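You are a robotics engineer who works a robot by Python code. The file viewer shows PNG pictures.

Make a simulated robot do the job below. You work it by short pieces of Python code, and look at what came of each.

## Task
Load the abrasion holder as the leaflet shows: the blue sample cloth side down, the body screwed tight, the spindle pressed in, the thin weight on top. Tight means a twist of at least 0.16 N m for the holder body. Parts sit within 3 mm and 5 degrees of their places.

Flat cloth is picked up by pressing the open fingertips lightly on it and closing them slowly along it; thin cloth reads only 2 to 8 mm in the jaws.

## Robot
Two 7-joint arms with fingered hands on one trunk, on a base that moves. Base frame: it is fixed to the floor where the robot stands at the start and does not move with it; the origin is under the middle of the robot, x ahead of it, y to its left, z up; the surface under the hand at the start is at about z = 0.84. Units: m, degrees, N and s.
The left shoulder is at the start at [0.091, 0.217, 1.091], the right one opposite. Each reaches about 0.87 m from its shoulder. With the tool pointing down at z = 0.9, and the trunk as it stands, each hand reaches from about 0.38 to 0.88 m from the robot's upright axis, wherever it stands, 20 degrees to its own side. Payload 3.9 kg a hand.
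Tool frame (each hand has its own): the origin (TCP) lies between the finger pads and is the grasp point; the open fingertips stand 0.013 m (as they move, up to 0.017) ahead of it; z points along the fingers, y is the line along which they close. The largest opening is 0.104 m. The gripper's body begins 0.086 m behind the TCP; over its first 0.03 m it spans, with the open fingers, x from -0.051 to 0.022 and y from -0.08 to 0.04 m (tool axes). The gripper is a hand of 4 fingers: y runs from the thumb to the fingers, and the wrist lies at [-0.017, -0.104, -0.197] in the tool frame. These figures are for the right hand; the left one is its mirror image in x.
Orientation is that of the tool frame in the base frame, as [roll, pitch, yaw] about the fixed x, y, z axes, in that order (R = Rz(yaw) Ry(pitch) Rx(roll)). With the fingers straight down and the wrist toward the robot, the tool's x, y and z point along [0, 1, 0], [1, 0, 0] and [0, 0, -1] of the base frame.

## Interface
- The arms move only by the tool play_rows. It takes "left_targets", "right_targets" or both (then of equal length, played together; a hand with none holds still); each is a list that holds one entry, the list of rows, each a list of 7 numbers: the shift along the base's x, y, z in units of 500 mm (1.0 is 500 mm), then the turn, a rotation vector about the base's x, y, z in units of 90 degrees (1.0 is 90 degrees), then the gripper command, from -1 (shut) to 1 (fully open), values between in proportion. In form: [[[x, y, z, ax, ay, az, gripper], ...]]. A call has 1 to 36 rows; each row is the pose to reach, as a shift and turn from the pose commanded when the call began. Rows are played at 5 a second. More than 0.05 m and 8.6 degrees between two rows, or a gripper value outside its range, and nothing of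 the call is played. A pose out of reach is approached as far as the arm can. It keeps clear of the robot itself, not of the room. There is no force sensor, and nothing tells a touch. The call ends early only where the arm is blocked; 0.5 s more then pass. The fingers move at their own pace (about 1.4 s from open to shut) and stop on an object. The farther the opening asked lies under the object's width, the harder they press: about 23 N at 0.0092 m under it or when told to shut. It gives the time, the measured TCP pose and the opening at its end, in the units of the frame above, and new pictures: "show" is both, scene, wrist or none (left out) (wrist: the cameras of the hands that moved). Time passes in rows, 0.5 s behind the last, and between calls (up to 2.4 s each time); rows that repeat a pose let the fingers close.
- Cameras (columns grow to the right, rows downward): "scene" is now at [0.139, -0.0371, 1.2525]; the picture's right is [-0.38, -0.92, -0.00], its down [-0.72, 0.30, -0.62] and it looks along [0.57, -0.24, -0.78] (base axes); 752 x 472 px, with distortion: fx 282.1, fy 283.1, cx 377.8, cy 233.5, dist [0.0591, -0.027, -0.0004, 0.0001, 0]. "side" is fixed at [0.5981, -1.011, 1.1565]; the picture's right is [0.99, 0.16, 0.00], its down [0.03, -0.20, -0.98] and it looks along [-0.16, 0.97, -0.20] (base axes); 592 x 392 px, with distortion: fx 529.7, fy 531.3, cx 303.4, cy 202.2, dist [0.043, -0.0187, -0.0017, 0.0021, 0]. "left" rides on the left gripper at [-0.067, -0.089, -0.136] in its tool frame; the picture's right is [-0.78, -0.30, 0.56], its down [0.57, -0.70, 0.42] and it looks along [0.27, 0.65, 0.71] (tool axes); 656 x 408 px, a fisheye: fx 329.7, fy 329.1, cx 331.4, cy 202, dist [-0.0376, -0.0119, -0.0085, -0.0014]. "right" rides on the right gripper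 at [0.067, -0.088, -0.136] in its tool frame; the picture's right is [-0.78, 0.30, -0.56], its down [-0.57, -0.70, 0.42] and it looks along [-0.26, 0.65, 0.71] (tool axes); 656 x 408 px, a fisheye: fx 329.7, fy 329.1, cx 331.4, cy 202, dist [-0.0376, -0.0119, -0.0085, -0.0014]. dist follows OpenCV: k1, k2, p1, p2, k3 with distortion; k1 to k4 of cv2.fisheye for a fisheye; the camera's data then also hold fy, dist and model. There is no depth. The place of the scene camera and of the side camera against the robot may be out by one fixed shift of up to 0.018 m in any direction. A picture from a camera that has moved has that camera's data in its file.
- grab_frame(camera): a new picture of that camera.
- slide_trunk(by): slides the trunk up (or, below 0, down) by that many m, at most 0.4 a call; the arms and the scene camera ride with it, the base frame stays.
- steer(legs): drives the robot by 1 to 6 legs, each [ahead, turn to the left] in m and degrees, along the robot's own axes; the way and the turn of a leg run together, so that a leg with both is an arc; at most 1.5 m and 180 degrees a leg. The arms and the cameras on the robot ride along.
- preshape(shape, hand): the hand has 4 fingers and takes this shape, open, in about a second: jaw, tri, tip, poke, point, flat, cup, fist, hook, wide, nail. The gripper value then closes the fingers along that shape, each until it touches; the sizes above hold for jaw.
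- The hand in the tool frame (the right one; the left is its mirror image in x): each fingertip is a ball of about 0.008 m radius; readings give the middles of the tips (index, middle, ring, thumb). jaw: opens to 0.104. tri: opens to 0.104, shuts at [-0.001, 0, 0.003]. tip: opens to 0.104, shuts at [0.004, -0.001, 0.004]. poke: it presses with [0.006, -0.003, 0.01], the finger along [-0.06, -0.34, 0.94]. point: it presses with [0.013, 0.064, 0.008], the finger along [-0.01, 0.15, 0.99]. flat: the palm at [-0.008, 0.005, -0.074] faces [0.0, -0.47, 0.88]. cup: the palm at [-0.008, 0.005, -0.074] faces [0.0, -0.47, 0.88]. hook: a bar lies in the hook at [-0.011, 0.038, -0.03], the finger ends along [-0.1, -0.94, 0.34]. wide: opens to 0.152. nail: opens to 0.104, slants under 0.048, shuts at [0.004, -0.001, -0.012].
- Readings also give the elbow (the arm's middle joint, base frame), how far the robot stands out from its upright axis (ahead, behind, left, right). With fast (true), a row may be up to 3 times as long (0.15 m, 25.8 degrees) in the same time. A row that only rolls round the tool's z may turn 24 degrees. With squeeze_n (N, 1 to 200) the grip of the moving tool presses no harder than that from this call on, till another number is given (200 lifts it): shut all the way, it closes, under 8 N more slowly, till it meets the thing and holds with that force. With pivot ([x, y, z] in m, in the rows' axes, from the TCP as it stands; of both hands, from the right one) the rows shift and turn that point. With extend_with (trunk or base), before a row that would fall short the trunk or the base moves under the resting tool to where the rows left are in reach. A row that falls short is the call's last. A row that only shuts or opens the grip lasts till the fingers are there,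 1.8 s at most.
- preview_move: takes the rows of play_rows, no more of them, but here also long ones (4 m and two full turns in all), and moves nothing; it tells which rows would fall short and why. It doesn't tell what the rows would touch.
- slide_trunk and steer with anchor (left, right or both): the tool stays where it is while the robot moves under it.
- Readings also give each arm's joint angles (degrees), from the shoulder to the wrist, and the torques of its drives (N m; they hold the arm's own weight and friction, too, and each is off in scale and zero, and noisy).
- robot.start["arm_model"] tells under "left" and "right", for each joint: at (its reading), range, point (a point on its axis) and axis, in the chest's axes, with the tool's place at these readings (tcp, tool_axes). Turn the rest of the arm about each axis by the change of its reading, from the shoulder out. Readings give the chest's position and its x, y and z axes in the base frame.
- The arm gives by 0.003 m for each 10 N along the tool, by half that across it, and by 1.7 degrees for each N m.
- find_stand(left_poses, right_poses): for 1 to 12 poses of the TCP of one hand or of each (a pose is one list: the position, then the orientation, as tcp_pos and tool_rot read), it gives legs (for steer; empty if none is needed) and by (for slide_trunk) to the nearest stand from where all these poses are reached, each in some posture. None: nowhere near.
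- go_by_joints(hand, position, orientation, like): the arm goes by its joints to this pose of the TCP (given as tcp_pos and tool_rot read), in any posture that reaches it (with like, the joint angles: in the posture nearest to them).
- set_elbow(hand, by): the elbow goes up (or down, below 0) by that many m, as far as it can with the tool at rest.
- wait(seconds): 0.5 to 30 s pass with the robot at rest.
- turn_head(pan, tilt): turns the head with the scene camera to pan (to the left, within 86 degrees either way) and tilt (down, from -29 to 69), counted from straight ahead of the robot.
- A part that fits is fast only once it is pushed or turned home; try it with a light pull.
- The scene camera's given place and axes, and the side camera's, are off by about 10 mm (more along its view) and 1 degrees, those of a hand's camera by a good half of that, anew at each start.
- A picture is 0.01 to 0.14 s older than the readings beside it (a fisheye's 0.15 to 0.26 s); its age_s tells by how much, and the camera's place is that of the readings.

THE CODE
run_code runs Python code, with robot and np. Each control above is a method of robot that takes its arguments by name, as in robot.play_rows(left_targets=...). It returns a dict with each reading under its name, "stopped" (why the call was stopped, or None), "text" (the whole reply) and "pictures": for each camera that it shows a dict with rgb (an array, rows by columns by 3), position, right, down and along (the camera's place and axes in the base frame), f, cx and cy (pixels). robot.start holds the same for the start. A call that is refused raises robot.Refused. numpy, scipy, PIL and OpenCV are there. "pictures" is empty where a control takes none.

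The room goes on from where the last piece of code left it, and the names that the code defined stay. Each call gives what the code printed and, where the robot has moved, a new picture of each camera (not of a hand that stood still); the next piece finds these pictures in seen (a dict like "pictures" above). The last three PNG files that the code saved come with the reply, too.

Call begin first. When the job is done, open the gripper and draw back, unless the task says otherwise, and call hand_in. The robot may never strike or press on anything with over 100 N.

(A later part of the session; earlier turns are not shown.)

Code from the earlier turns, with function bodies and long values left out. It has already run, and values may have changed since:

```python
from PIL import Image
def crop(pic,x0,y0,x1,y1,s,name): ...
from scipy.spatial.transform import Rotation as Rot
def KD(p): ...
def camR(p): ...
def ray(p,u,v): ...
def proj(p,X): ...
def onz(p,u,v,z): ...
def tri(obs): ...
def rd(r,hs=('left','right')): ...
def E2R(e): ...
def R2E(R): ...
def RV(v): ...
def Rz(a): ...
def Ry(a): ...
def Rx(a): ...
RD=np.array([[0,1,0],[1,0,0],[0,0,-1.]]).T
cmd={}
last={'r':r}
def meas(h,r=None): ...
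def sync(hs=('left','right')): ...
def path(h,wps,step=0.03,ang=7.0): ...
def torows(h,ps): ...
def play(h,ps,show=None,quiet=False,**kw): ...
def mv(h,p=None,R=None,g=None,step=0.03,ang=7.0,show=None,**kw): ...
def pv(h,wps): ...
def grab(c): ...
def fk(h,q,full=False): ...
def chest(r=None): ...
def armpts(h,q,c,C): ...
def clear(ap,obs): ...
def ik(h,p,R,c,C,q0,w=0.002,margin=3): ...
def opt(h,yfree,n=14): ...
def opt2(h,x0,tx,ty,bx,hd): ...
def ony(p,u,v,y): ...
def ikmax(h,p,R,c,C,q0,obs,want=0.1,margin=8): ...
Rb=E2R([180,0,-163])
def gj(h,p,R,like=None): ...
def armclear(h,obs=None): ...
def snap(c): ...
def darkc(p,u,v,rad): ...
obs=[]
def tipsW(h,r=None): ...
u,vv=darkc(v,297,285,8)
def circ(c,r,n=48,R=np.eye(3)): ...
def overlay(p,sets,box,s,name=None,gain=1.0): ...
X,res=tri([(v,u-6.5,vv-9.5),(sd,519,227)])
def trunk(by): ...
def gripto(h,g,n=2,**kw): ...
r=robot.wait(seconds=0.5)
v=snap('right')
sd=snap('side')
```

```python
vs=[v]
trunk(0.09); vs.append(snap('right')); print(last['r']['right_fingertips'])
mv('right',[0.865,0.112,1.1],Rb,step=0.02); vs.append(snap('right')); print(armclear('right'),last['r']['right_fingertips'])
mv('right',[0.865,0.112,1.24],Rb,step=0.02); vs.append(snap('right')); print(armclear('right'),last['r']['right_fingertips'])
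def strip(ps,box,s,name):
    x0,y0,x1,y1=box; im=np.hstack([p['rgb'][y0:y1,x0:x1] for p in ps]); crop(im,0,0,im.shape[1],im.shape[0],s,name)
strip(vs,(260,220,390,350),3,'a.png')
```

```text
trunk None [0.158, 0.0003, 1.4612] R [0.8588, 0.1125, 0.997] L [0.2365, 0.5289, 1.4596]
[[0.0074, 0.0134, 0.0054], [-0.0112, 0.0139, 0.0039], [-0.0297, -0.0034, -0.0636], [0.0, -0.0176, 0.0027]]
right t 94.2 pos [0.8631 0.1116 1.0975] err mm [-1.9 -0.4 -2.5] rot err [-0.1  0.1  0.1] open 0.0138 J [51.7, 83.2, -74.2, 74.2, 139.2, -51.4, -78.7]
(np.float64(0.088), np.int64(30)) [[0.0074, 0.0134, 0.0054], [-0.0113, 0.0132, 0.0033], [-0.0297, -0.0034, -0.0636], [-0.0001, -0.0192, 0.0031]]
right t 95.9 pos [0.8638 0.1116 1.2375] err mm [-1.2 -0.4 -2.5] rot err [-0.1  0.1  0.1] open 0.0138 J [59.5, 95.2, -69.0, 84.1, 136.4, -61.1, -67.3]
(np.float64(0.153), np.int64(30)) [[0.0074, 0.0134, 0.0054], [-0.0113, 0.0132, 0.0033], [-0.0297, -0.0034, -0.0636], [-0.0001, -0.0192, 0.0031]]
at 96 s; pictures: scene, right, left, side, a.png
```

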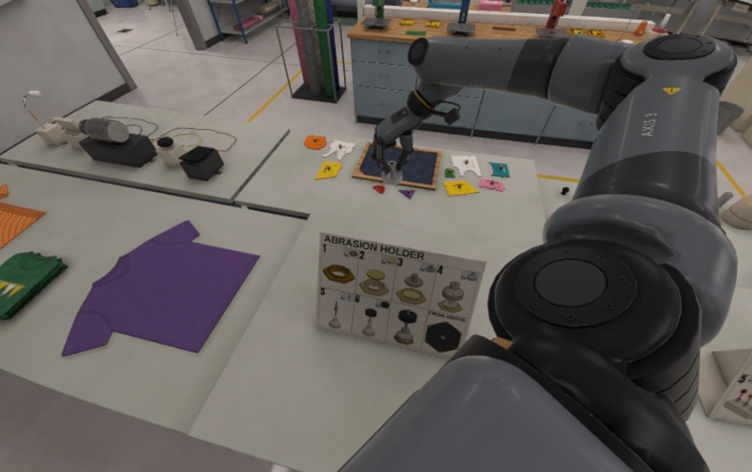

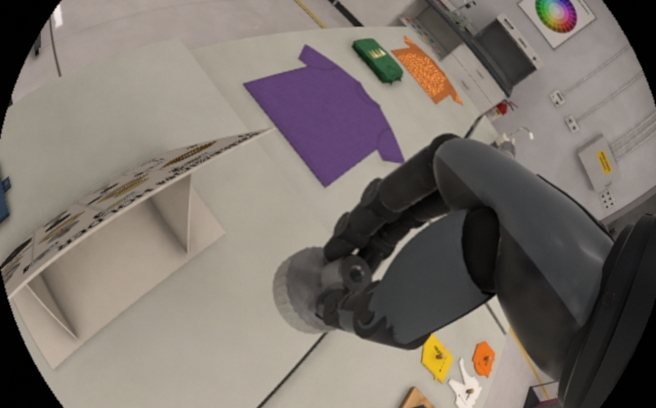

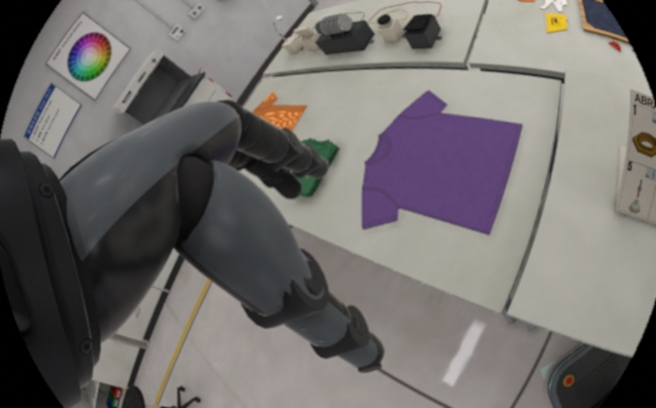

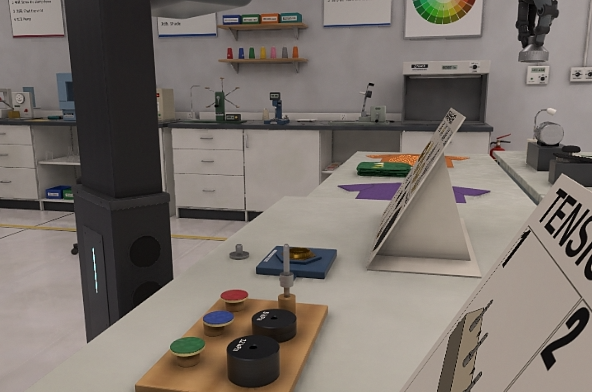

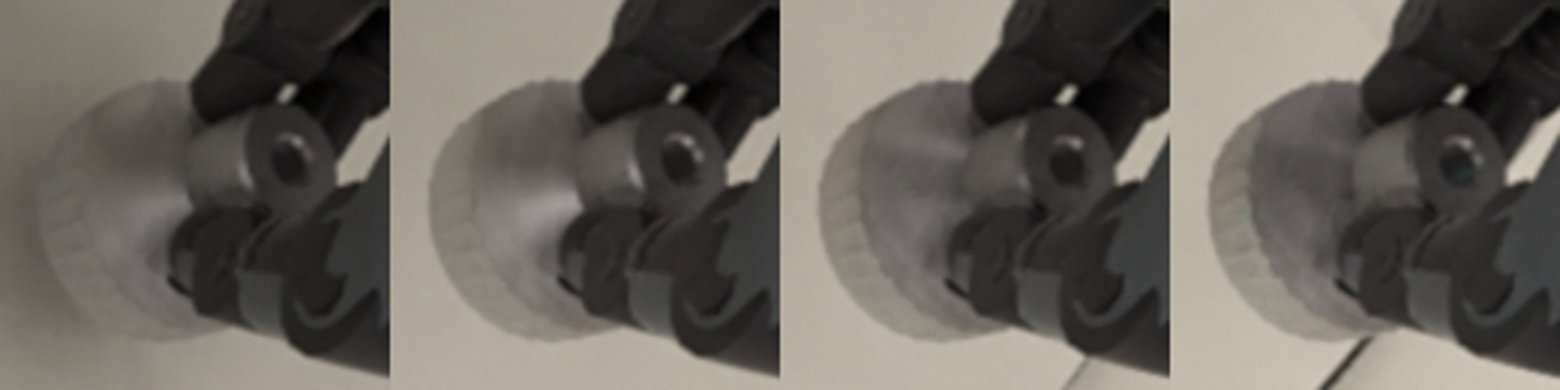

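```python
def yawrange(h,p,c,C,q0):
    q,e,ea=ik(h,p,Rz(20 if h=='right' else -20)@RD,c,C,q0,margin=5); out=[]; y0=20 if h=='right' else -20
    if e>0.001: return None
    for s in (1,-1):
        qq=q;y=y0
        while abs(y)<200:
            q2,e,ea=ik(h,p,Rz(y+s*15)@RD,c,C,qq,margin=5)
            if e>0.001 or ea>0.5 or np.abs(q2-qq).max()>40: break
            qq=q2;y+=s*15
        out.append(y)
    return out,np.round(q)
for bx in (0,-0.08,-0.15):
  for cz in (1.15,1.3):
    c=np.array([bx,0,cz]);C=np.eye(3)
    print(bx,cz,[yawrange('right',np.array(p),c,C,[20,70,0,110,84,-80,17]) for p in ([0.44,-0.12,0.88],[0.39,-0.42,0.88],[0.32,-0.09,0.86])])
```

```text
0 1.15 [([200, -55], array([ -1.,  13., -26., 139.,   6., -95.,  13.])), ([200, 5], array([-30.,  47.,  29., 134.,  67., -73., -11.])), None]
0 1.3 [([200, -85], array([ -3.,  40., -42., 124.,   6., -62.,  36.])), ([200, -145], array([-34.,  54.,   7., 120.,  59., -45., -13.])), ([200, -85], array([-21.,  39., -51., 132., -17., -58.,  42.]))]
-0.08 1.15 [([200, -85], array([ 23.,  47., -36., 128.,  31., -78.,  40.])), ([200, -115], array([-17.,  59.,  17., 122.,  68., -67.,  -5.])), ([200, -55], array([-16.,  -7., -34., 139., -15., -92.,  -3.]))]
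-0.08 1.3 [([200, -85], array([ 10.,  36., -41., 112.,  15., -61.,  33.])), ([185, -205], array([-16.,  60.,  -5., 109.,  60., -44.,  -8.])), ([200, -85], array([ -7.,  37., -48., 124.,  -4., -61.,  39.]))]
-0.15 1.15 [([200, -70], array([ 32.,  43., -37., 114.,  35., -75.,  34.])), ([185, -130], array([ -1.,  67.,   2., 110.,  70., -62.,  -3.])), ([200, -55], array([ 18.,  45., -42., 135.,  21., -80.,  45.]))]
-0.15 1.3 [([140, -130], array([ 21.,  33., -41.,  98.,  21., -58.,  29.])), ([170, -175], array([  1.,  59., -14.,  97.,  62., -46.,  -9.])), ([200, -85], array([  4.,  34., -45., 115.,   5., -61.,  37.]))]
at 96 s; pictures: none, as the robot has not moved
```

```python
r=robot.steer(legs=[[0,-49.6],[-0.22,0]]); last['r']=r; sync(); rd(r); print(r['robot x, y, heading'],r['chest position'],r['right_fingertips'])
r=robot.turn_head(pan=-25,tilt=58); last['r']=r
```

```text
t 100.4 stopped None
left [0.3923, 0.279, 1.4623] [179.7, 0.4, 89.6] open 0.1036 J [55.1, 125.6, -27.7, 140.4, 105.3, -61.3, 49.2] elb [-0.0149, 0.4695, 1.6202]
right [0.4725, -0.4699, 1.2383] [179.6, 0.1, 146.2] open 0.014 J [59.1, 95.4, -68.9, 84.3, 136.8, -60.5, -67.3] elb [0.1002, -0.4953, 1.5271]
[-0.0602, 0.0039, -0.8] [-0.0648, 0.0043, 1.4662] [[0.0081, 0.0122, 0.0041], [-0.0113, 0.0132, 0.0033], [-0.0297, -0.0034, -0.0636], [-0.0001, -0.0192, 0.0031]]
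at 102 s; pictures: scene, right, left, side
```

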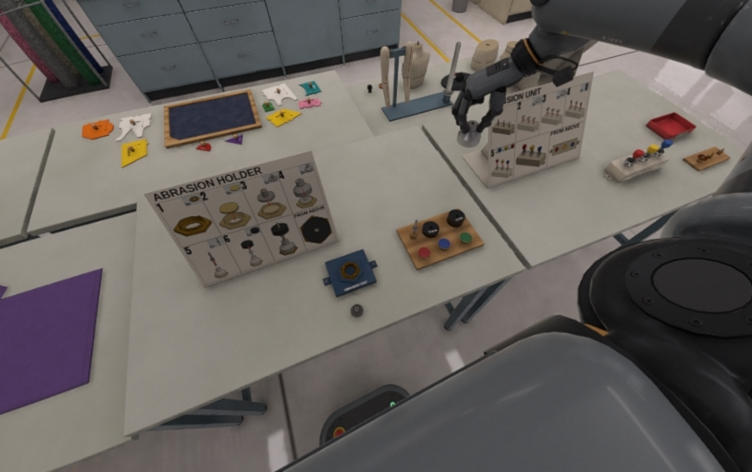

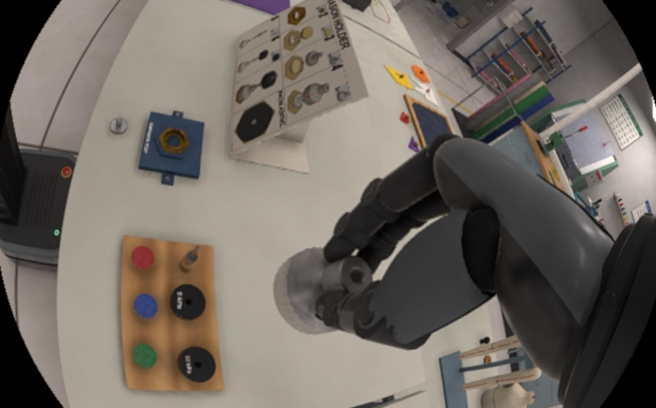

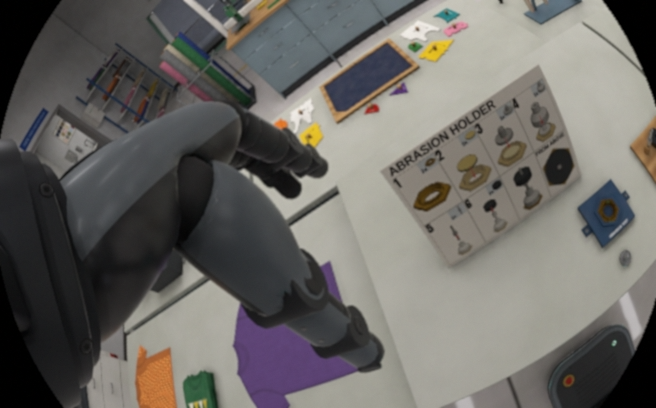

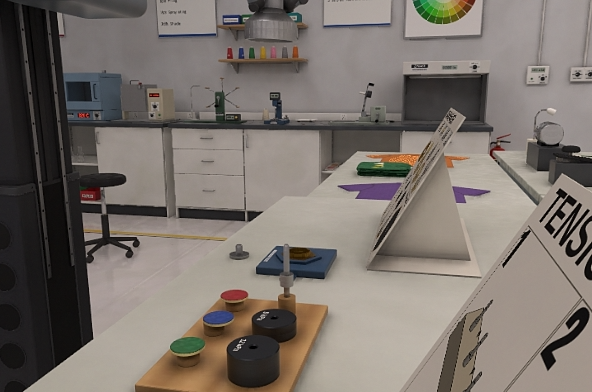

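```python
trunk(-0.1)
mv('right',[0.5,-0.53,1.17],Rz(20)@RD,step=0.02,ang=5)
sd=snap('side'); uv=proj(sd,meas('right')[0])[0]; print(uv); u0,v0=int(uv[0]),int(uv[1])
a=overlay(sd,[tipsW('right')],(u0-50,v0-50,u0+50,v0+60),7)
mv('right',[0.5,-0.53,1.17],Rz(-70)@RD,step=0.02,ang=5)
sd2=snap('side'); b=overlay(sd2,[tipsW('right')],(u0-50,v0-50,u0+50,v0+60),7)
Image.fromarray(np.hstack([a,b])).save('a.png')
```

```text
trunk None [-0.0608, 0.004, 1.3672] R [0.4759, -0.4699, 1.1363] L [0.395, 0.2793, 1.3616]
right t 105.5 pos [ 0.5032 -0.5286  1.1678] err mm [ 3.2  1.4 -2.2] rot err [-0.  -0.2  0.2] open 0.0141 J [61.2, 100.9, -71.8, 88.6, 121.6, -44.4, -28.2]
[287.5065  80.2152]
right t 109.6 pos [ 0.5032 -0.5298  1.168 ] err mm [ 3.2  0.2 -2. ] rot err [ 0.1 -0.1  0. ] open 0.0134 J [62.5, 93.9, -74.8, 103.6, 59.4, -77.6, 102.2]
at 110 s; pictures: scene, right, left, side, a.png
```

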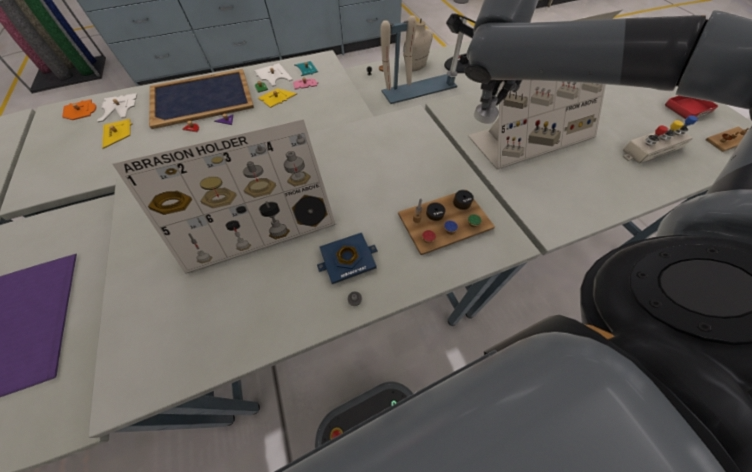

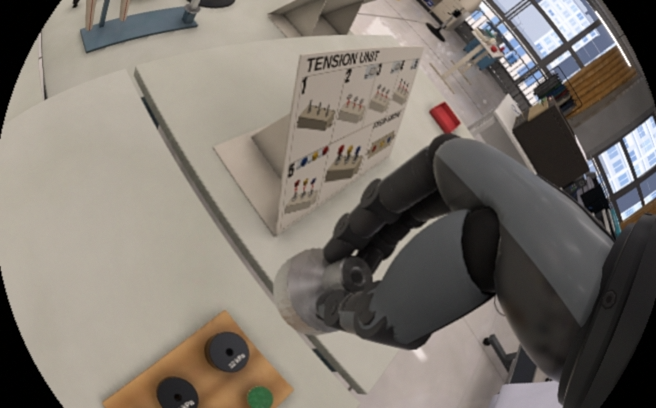

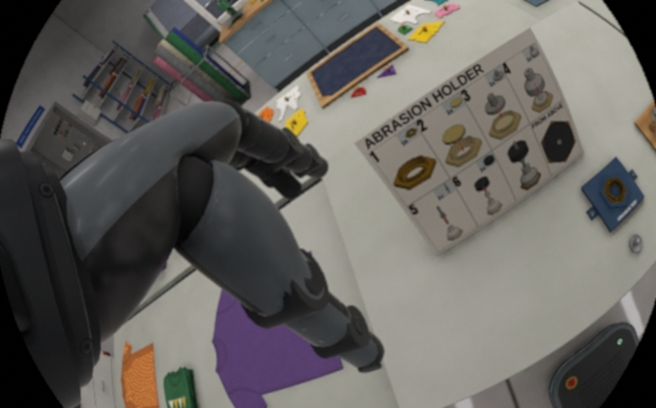

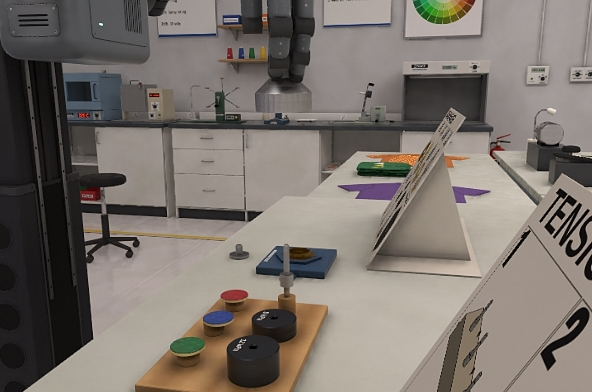

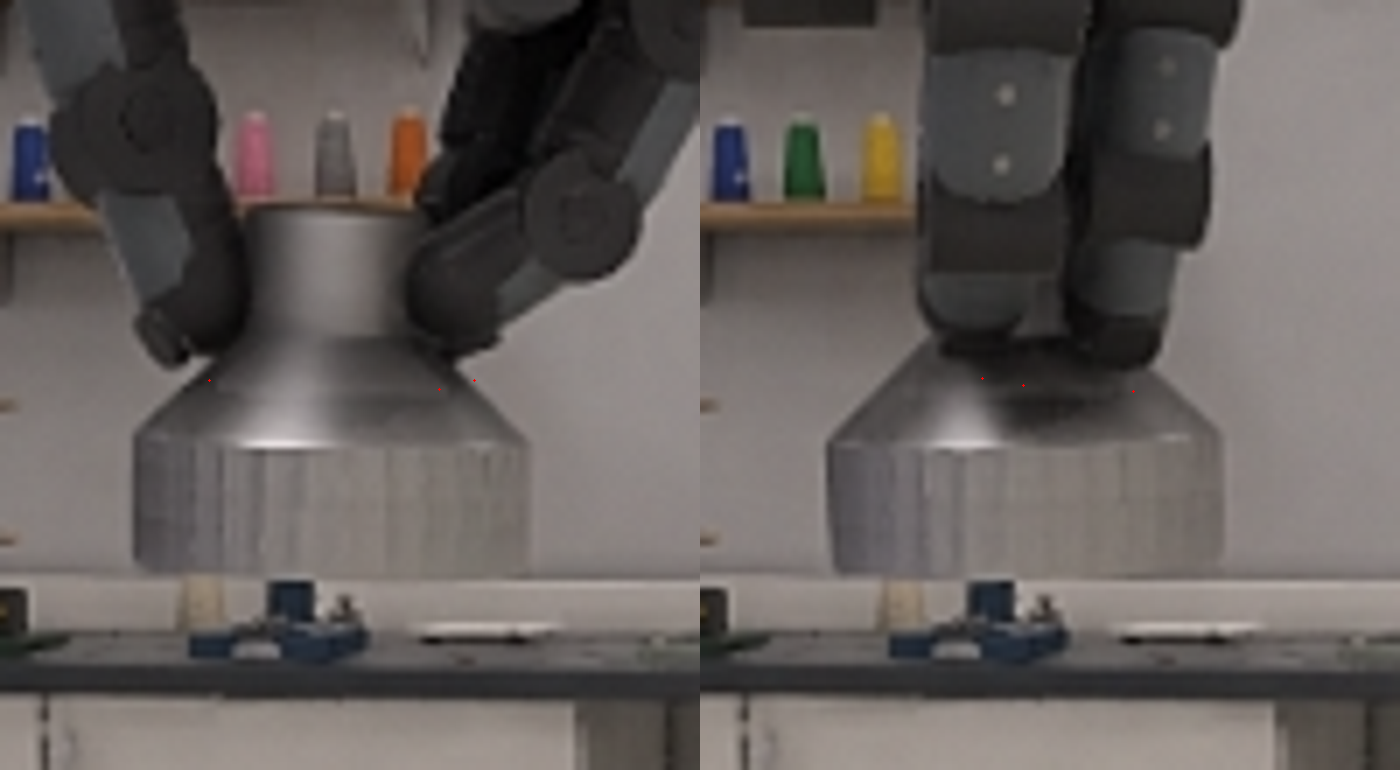

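```python
mv('right',[0.58,-0.33,1.12],Rz(0)@RD,step=0.025,ang=6)
trunk(-0.1)
print(armclear('right'))
mv('right',[0.60,-0.33,0.90],Rz(0)@RD,step=0.02); print(armclear('right'),last['r']['right_elbow'])
sd=snap('side'); crop(sd,230,130,430,392,4,'a.png')
```

```text
right t 112.6 pos [ 0.584  -0.3308  1.1172] err mm [ 4.  -0.8 -2.8] rot err [-0.1  0.3  0.1] open 0.0139 J [63.2, 81.0, -76.7, 104.0, 59.9, -44.4, 52.3]
trunk None [-0.0619, 0.0044, 1.2675] R [0.5829, -0.33, 1.0179] L [0.3961, 0.2784, 1.2617]
(np.float64(0.169), np.int64(30))
right t 116.3 pos [ 0.6046 -0.3301  0.8971] err mm [ 4.6 -0.1 -2.9] rot err [ 0.   0.3 -0. ] open 0.0138 J [55.5, 67.7, -80.9, 88.4, 48.3, -34.4, 57.2]
(np.float64(0.141), np.int64(27)) [0.1928, -0.4495, 1.2273]
at 116 s; pictures: scene, right, left, side, a.png
```

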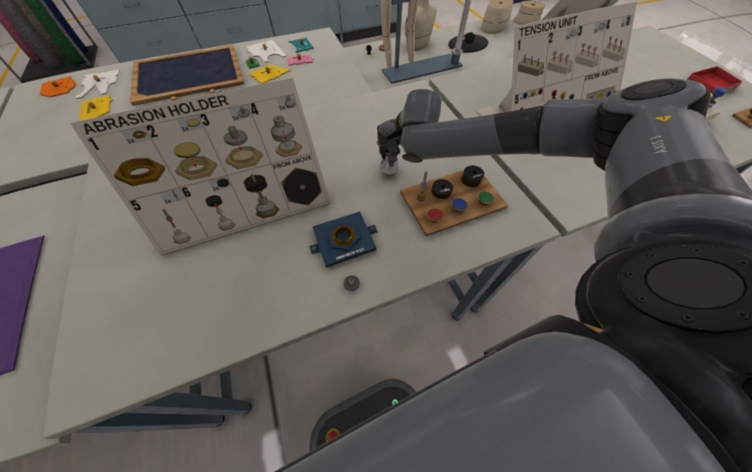

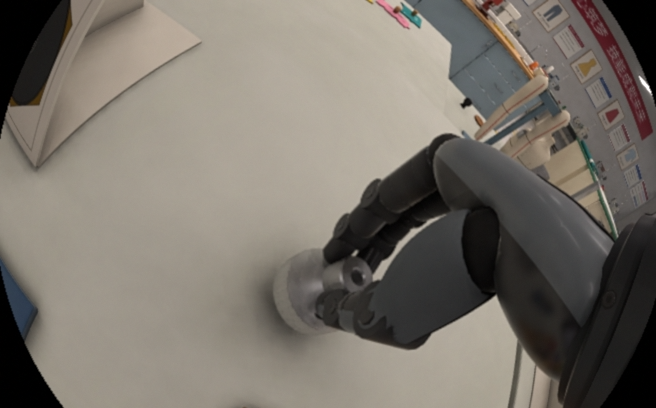

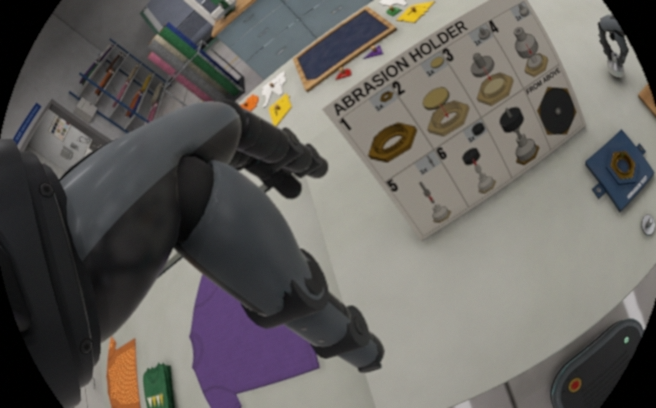

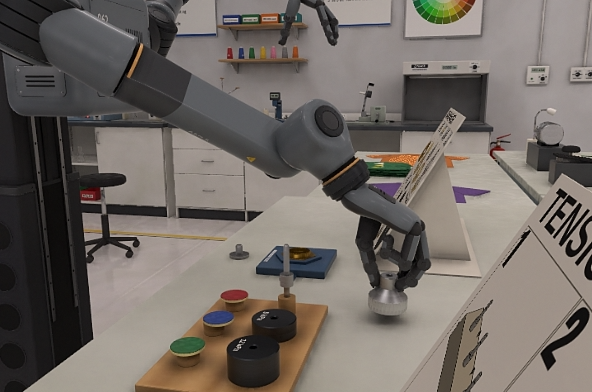

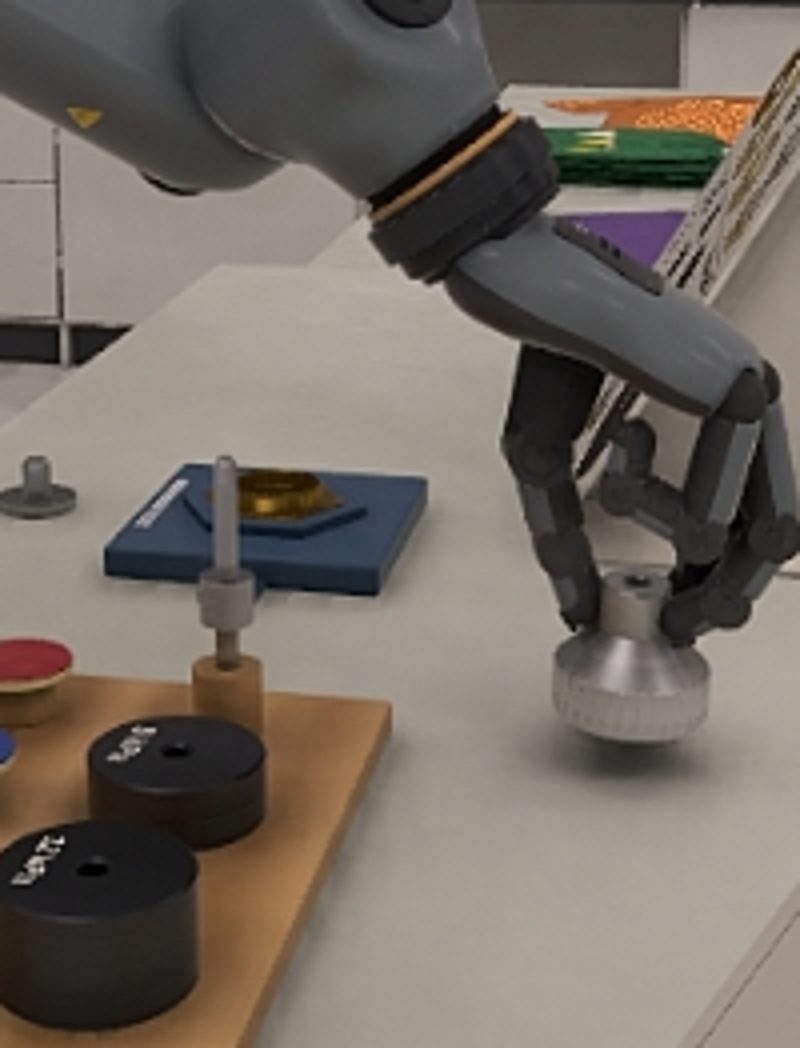

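```python
def shiftcmd(h,d): cmd[h]=(cmd[h][0]+np.array(d,float),cmd[h][1])
shiftcmd('right',[0.0038,0,-0.0025])
def jac(h,r=None):
    r=r or last['r']; c,C=chest(r); p,R_,pts,axs=fk(h,r[h+'_joint angles'],True)
    return np.vstack([(np.cross(axs,p-pts)@C.T).T,(axs@C.T).T])
def tq(h,r=None): return np.array((r or last['r'])[h+'_joint torques'])
WN=1/np.array([.25,.25,.15,.15,.05,.05,.03])
def force(h,t0,r=None):
    J=jac(h,r)[:3]; return -np.linalg.lstsq((J*WN).T,(tq(h,r)-t0)*WN,rcond=None)[0]
t0=None
for z in (0.890,0.886,0.883,0.881,0.879,0.877):
    r=mv('right',[0.6038,-0.33,z],None,quiet=True)
    if t0 is None: t0=tq('right')
    F=force('right',t0); print(z,r['right_tcp_pos'],tq('right'),F.round(1),r['right_fingertips'][3])
    if F[2]>4: break
sd=snap('side'); crop(sd,340,250,440,340,8,'a.png')
```

```text
0.89 [0.6048, -0.3297, 0.8895] [17.36  9.34  9.3  -0.04 -1.17  0.43  0.17] [-0. -0. -0.] [-0.0014, -0.0192, 0.003]
0.886 [0.6051, -0.329, 0.8852] [16.93  9.51  8.97 -0.21 -1.16  0.48  0.19] [-1.1  0.1  1.3] [0.0, -0.0184, 0.0026]
0.883 [0.6047, -0.3308, 0.882] [16.89  9.5   9.08 -0.28 -1.1   0.52  0.14] [-1.2  0.   1.4] [0.0, -0.0184, 0.0026]
0.881 [0.6049, -0.329, 0.8804] [16.15  8.46  8.3  -0.16 -0.92  0.35  0.13] [-1.  -0.2  3.3] [0.0, -0.0184, 0.0026]
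0.879 [0.6049, -0.3287, 0.8801] [15.47  8.29  8.2  -0.57 -1.    0.25  0.18] [-2.6  0.3  4.9] [0.0, -0.0184, 0.0026]
at 119 s; pictures: scene, right, side, a.png
```

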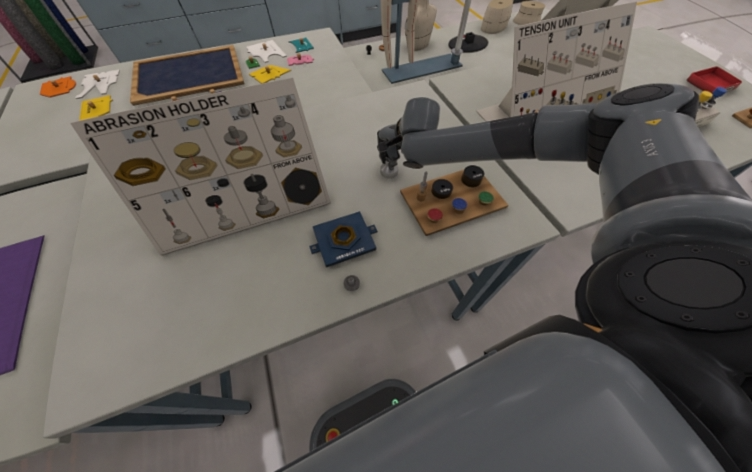

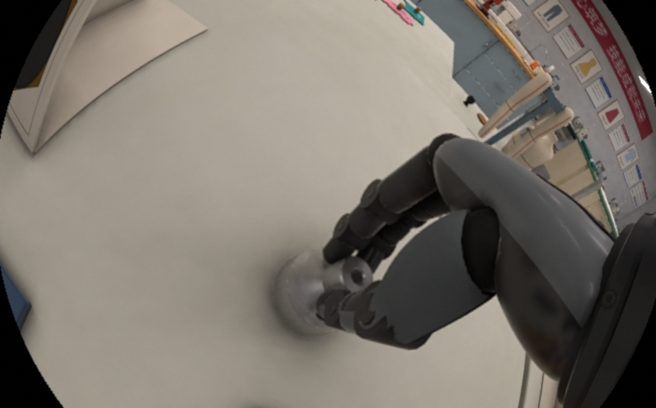

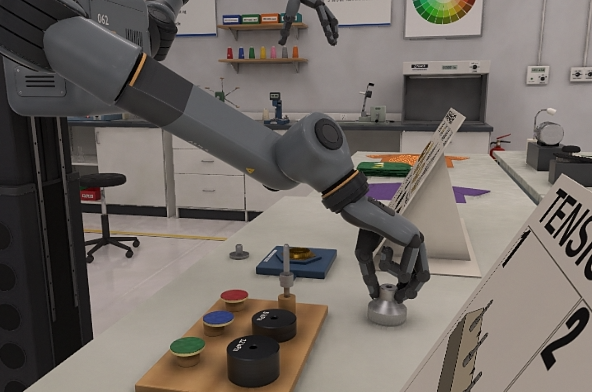

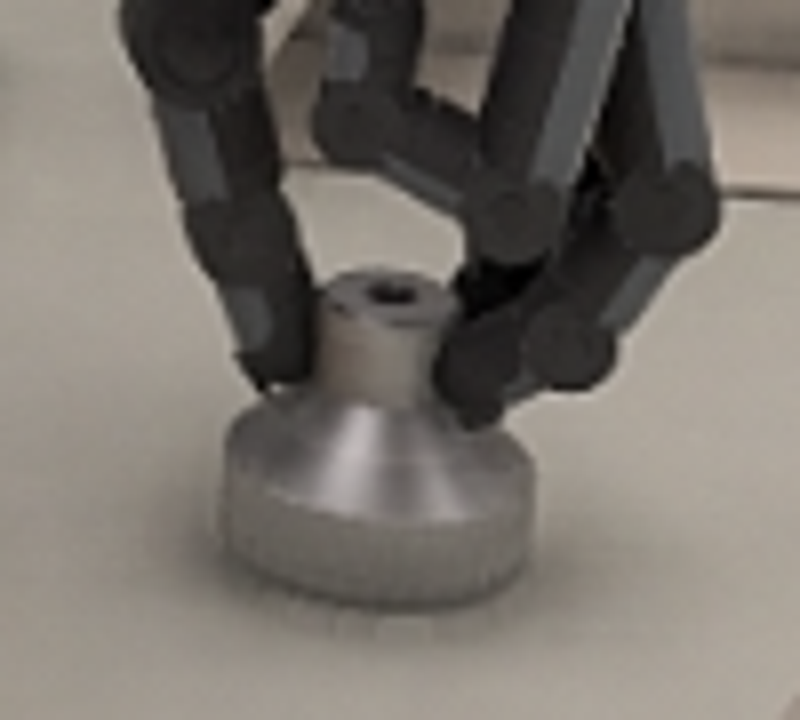

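```python
mv('right',[0.6038,-0.33,0.8805],None,quiet=True)
gripto('right',0.0,n=2)
mv('right',[0.6038,-0.33,1.02],None,step=0.02)
CAL={'right':[],'left':[]}
def calview(h,p,R):
    r=mv(h,p,R,quiet=True)
    if r['stopped']: return False
    r=robot.wait(seconds=0.5); last['r']=r
    pic=snap(h); CAL[h].append(dict(pic=pic,cmd=(cmd[h][0].copy(),cmd[h][1].copy()),meas=meas(h),tips=np.array(r[h+'_fingertips']),J=r[h+'_joint angles'],side=snap('side')))
    print(len(CAL[h])-1,np.round((meas(h)[0]-cmd[h][0])*1000,1),np.round(np.degrees(Rot.from_matrix(meas(h)[1]@R.T).as_rotvec()),1),r[h+'_joint angles'],armclear(h)[0]); return True
for p,R in [([0.50,-0.42,1.02],Rz(0)@RD),([0.42,-0.45,1.01],Rz(0)@Ry(20)@RD),([0.45,-0.36,1.03],Rz(-45)@RD),([0.42,-0.30,1.02],Rz(-70)@Ry(15)@RD),
            ([0.44,-0.34,1.10],Rz(-20)@Ry(10)@Rx(-15)@RD),([0.46,-0.42,1.04],Rz(45)@RD),([0.44,-0.42,1.01],Rz(85)@Ry(15)@RD),([0.44,-0.33,1.02],Rz(80)@RD),([0.43,-0.40,1.0],Rz(30)@Ry(-15)@Rx(15)@RD),([0.42,-0.22,1.0],Rz(40)@RD),([0.42,-0.18,0.96],Rz(10)@RD)]:
    if not calview('right',p,R): break
def sheet(ps,cols,s,name):
    ims=[p['rgb'] if isinstance(p,dict) else p for p in ps]
    while len(ims)%cols: ims.append(ims[0]*0)
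    im=np.vstack([np.hstack(ims[i:i+cols]) for i in range(0,len(ims),cols)]); crop(im,0,0,im.shape[1],im.shape[0],s,name)
sheet([c['pic'] for c in CAL['right']],3,0.9,'a.png')
```

```text
right grip 0.0 t 121.2 open 0.0511 tips [[0.0093, 0.0334, 0.0039], [-0.0111, 0.0341, 0.0039], [-0.0302, -0.0068, -0.0542], [-0.0008, -0.0352, 0.0032]]
right t 123.1 pos [ 0.6043 -0.328   1.0198] err mm [ 0.5  2.  -0.2] rot err [-0.1  0.2 -0. ] open 0.0511 J [65.7, 77.8, -77.4, 99.3, 62.3, -44.9, 49.8]
0 [-0.1 -0.1  2.1] [ 0.   0.1 -0. ] [59.5, 102.0, -80.0, 115.6, 66.5, -33.4, 44.7] 0.274
1 [ 1.7  0.1 -2.7] [ 0.4  0.2 -0.2] [61.7, 104.7, -79.0, 113.7, 91.1, -51.9, 24.7] 0.323
2 [-0.8  0.4 -1.1] [0.1 0.1 0.1] [63.1, 97.7, -81.5, 132.9, 46.8, -73.7, 107.9] 0.248
3 [ 0.6 -0.6  1.7] [ 0.1 -0.1 -0.2] [66.4, 89.7, -76.0, 131.8, 70.8, -87.1, 129.4] 0.219
4 [ 0.2  0.  -0.1] [0.  0.2 0.2] [70.9, 96.2, -71.8, 130.7, 67.5, -81.8, 68.3] 0.259
5 [ 1.1  0.4 -1.6] [-0.  0. -0.] [63.4, 103.3, -75.3, 103.7, 129.2, -45.0, -46.3] 0.255
6 [ 2.1 -0.3 -0.2] [-0.  -0.2  0.2] [67.1, 92.6, -76.9, 97.4, 121.4, -68.4, -74.3] 0.248
7 [-1.3  0.7 -1.4] [-0.3  0.1  0.1] [64.1, 94.0, -72.6, 104.5, 133.6, -59.2, -70.4] 0.191
8 [ 0.7 -0.8 -0.5] [-0.3  0.1  0.4] [30.9, 106.0, -53.5, 101.5, 164.4, -36.0, -64.8] 0.26
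9 [-0.8 -0.7  0.8] [ 0.1 -0.1 -0.1] [37.7, 95.3, -55.5, 135.4, 68.7, -35.2, 20.1] 0.134
10 [-0.4  0.4  0. ] [0.3 0.2 0.2] [27.9, 76.3, -55.5, 136.0, 27.8, -59.9, 67.2] 0.107
at 148 s; pictures: scene, right, side, a.png
```

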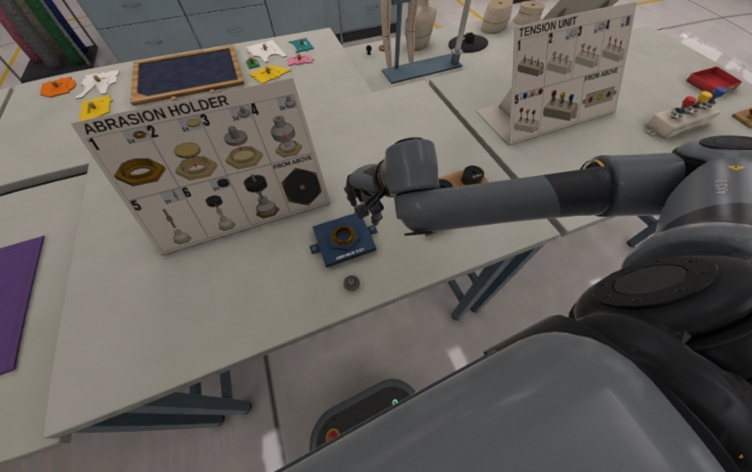

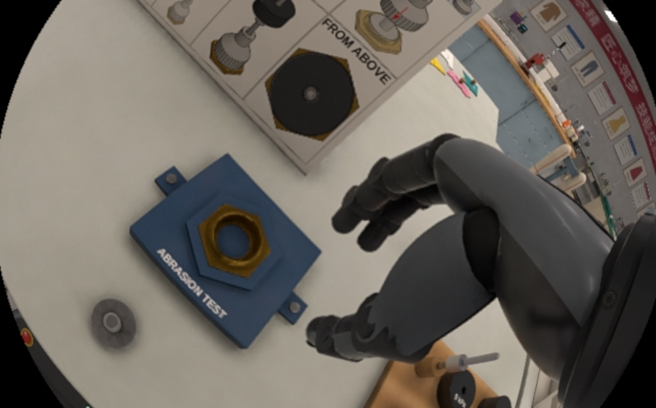

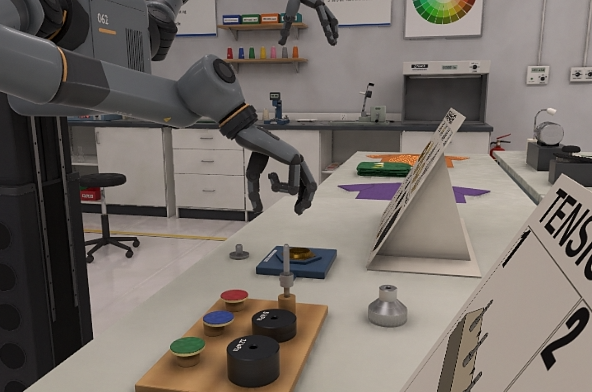

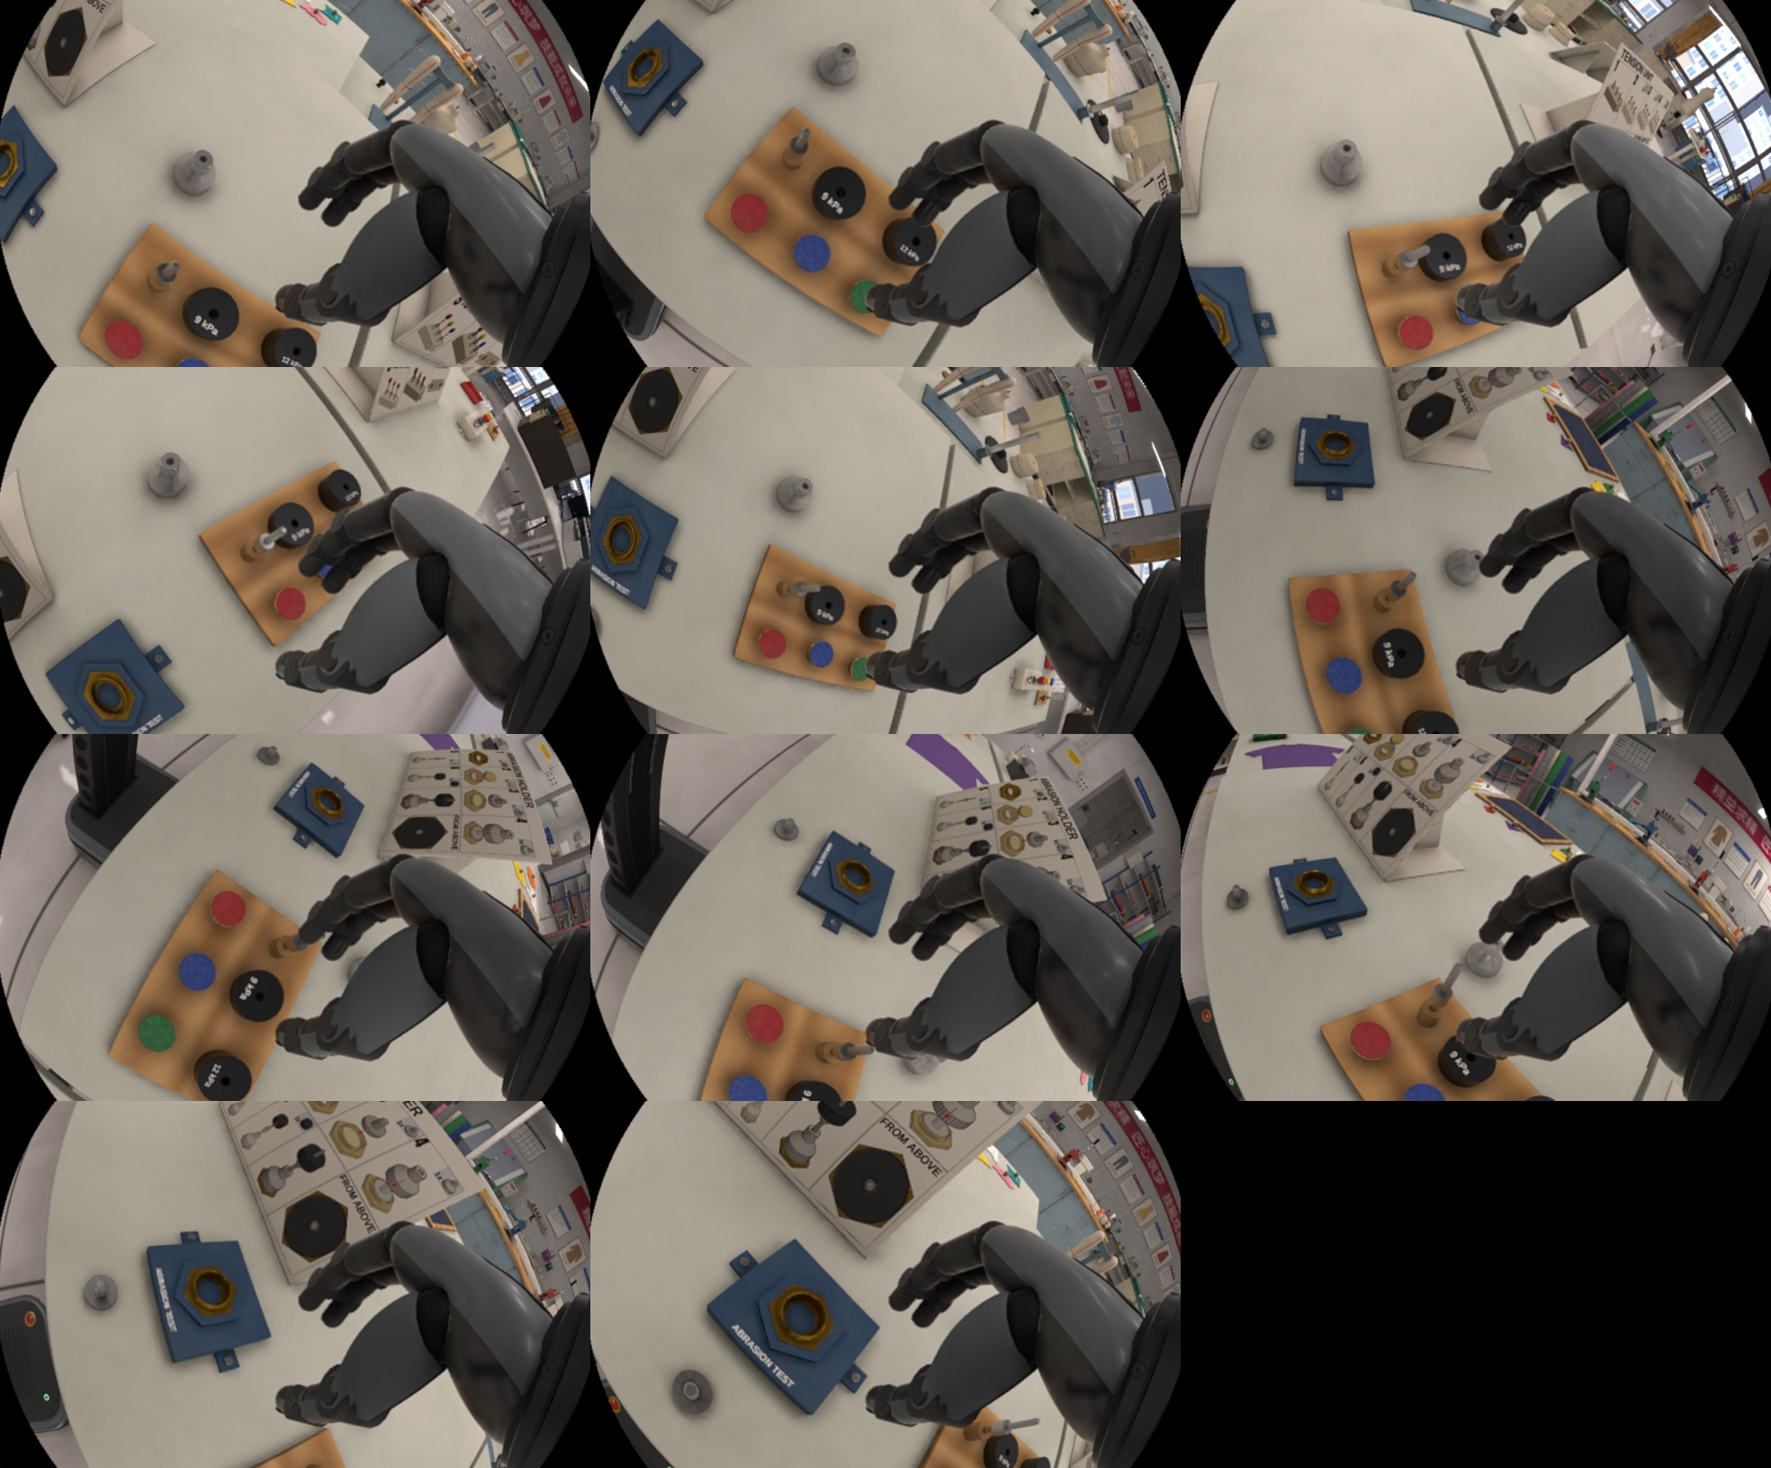

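```python
mv('right',[0.45,-0.25,1.05],Rz(0)@RD); mv('right',[0.42,-0.55,1.15],Rz(-10)@RD)
r=robot.preshape(shape='tri',hand='left'); last['r']=r
print(cmd['left'][0],meas('left')[0])
cmd['left']=(np.array([0.3955,0.279,1.262]),cmd['left'][1])
pv('left',[([0.45,0.05,1.12],RD),([0.44,-0.05,1.02],Rz(-20)@RD)])
mv('left',[0.45,0.05,1.12],RD,g=0.0)
for p,R in [([0.44,-0.05,1.02],Rz(0)@RD),([0.42,-0.02,0.98],Rz(-40)@RD),([0.40,-0.06,0.97],Rz(-75)@Ry(10)@RD),([0.43,-0.12,1.0],Rz(10)@Ry(15)@RD),([0.42,-0.14,1.03],Rz(35)@Ry(10)@RD),
            ([0.43,-0.18,1.04],Rz(-30)@Rx(-15)@RD),([0.42,-0.22,1.04],Rz(-70)@Ry(15)@RD),([0.40,-0.15,1.0],Rz(-50)@Ry(-15)@RD),([0.42,-0.05,0.95],Rz(-20)@RD)]:
    if not calview('left',p,R): break
sheet([c['pic'] for c in CAL['left']],3,0.9,'a.png')
```

```text
right t 149.2 pos [ 0.4484 -0.2487  1.0506] err mm [-1.6  1.3  0.6] rot err [0.2 0.2 0.1] open 0.0513 J [32.0, 90.4, -42.8, 137.4, 48.6, -61.3, 67.5]
right t 151.9 pos [ 0.419  -0.5537  1.1511] err mm [-1.  -3.7  1.1] rot err [ 0.2 -0.   0.3] open 0.0513 J [37.8, 127.9, -50.9, 111.9, 110.2, -36.6, 14.9]
[0.3923 0.279  1.2623] [0.3967 0.2795 1.2606]
every row is in reach
left fingertips at the last pose, as now bent (base frame): [[0.491, -0.081, 1.016], [0.5, -0.06, 1.015], [0.444, -0.019, 1.07], [0.383, -0.029, 1.019]]
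left t 155.3 pos [0.4525 0.0487 1.1178] err mm [ 2.5 -1.3 -2.2] rot err [ 0.   0.3 -0.3] open 0.0521 J [62.0, 54.3, -56.4, 132.3, 47.1, -95.8, 83.2]
0 [ 0.9  1.8 -1.5] [ 0.1  0.4 -0.2] [63.0, 35.5, -73.1, 119.5, 32.7, -94.0, 92.9] 0.116
1 [-0.6 -0.9  0.5] [-0.2  0.3  0.1] [58.5, 52.9, -76.8, 126.6, 36.8, -59.2, 57.2] 0.12
2 [2.  0.4 0.2] [-0.1 -0.   0. ] [71.0, 44.4, -79.7, 116.1, 69.7, -55.0, 14.7] 0.145
3 [-0.1 -0.3  0.4] [-0.   0.2 -0.3] [75.4, 22.6, -76.2, 102.1, 55.7, -92.9, 103.8] 0.105
4 [ 2.3  0.7 -1.8] [-0.   0.2 -0.2] [82.8, 15.0, -76.9, 97.1, 62.4, -105.2, 131.2] 0.143
5 [-1.2  0.  -1.1] [-0.1  0.2  0.1] [77.7, 32.0, -80.8, 109.6, 47.3, -56.6, 81.0] 0.139
6 [ 0.4 -0.9 -1.7] [0.2 0.4 0.1] [92.7, 14.8, -80.8, 84.8, 85.2, -61.5, 21.0] 0.2
7 [-0.9 -0.1 -0.6] [0.2 0.1 0.1] [66.2, 38.2, -86.6, 119.2, 17.1, -50.3, 70.3] 0.164
8 [-1.2  0.6  1.9] [ 0.1  0.2 -0.2] [63.2, 42.5, -85.7, 121.1, 26.8, -71.8, 84.3] 0.099
at 177 s; pictures: scene, right, left, side, a.png
```

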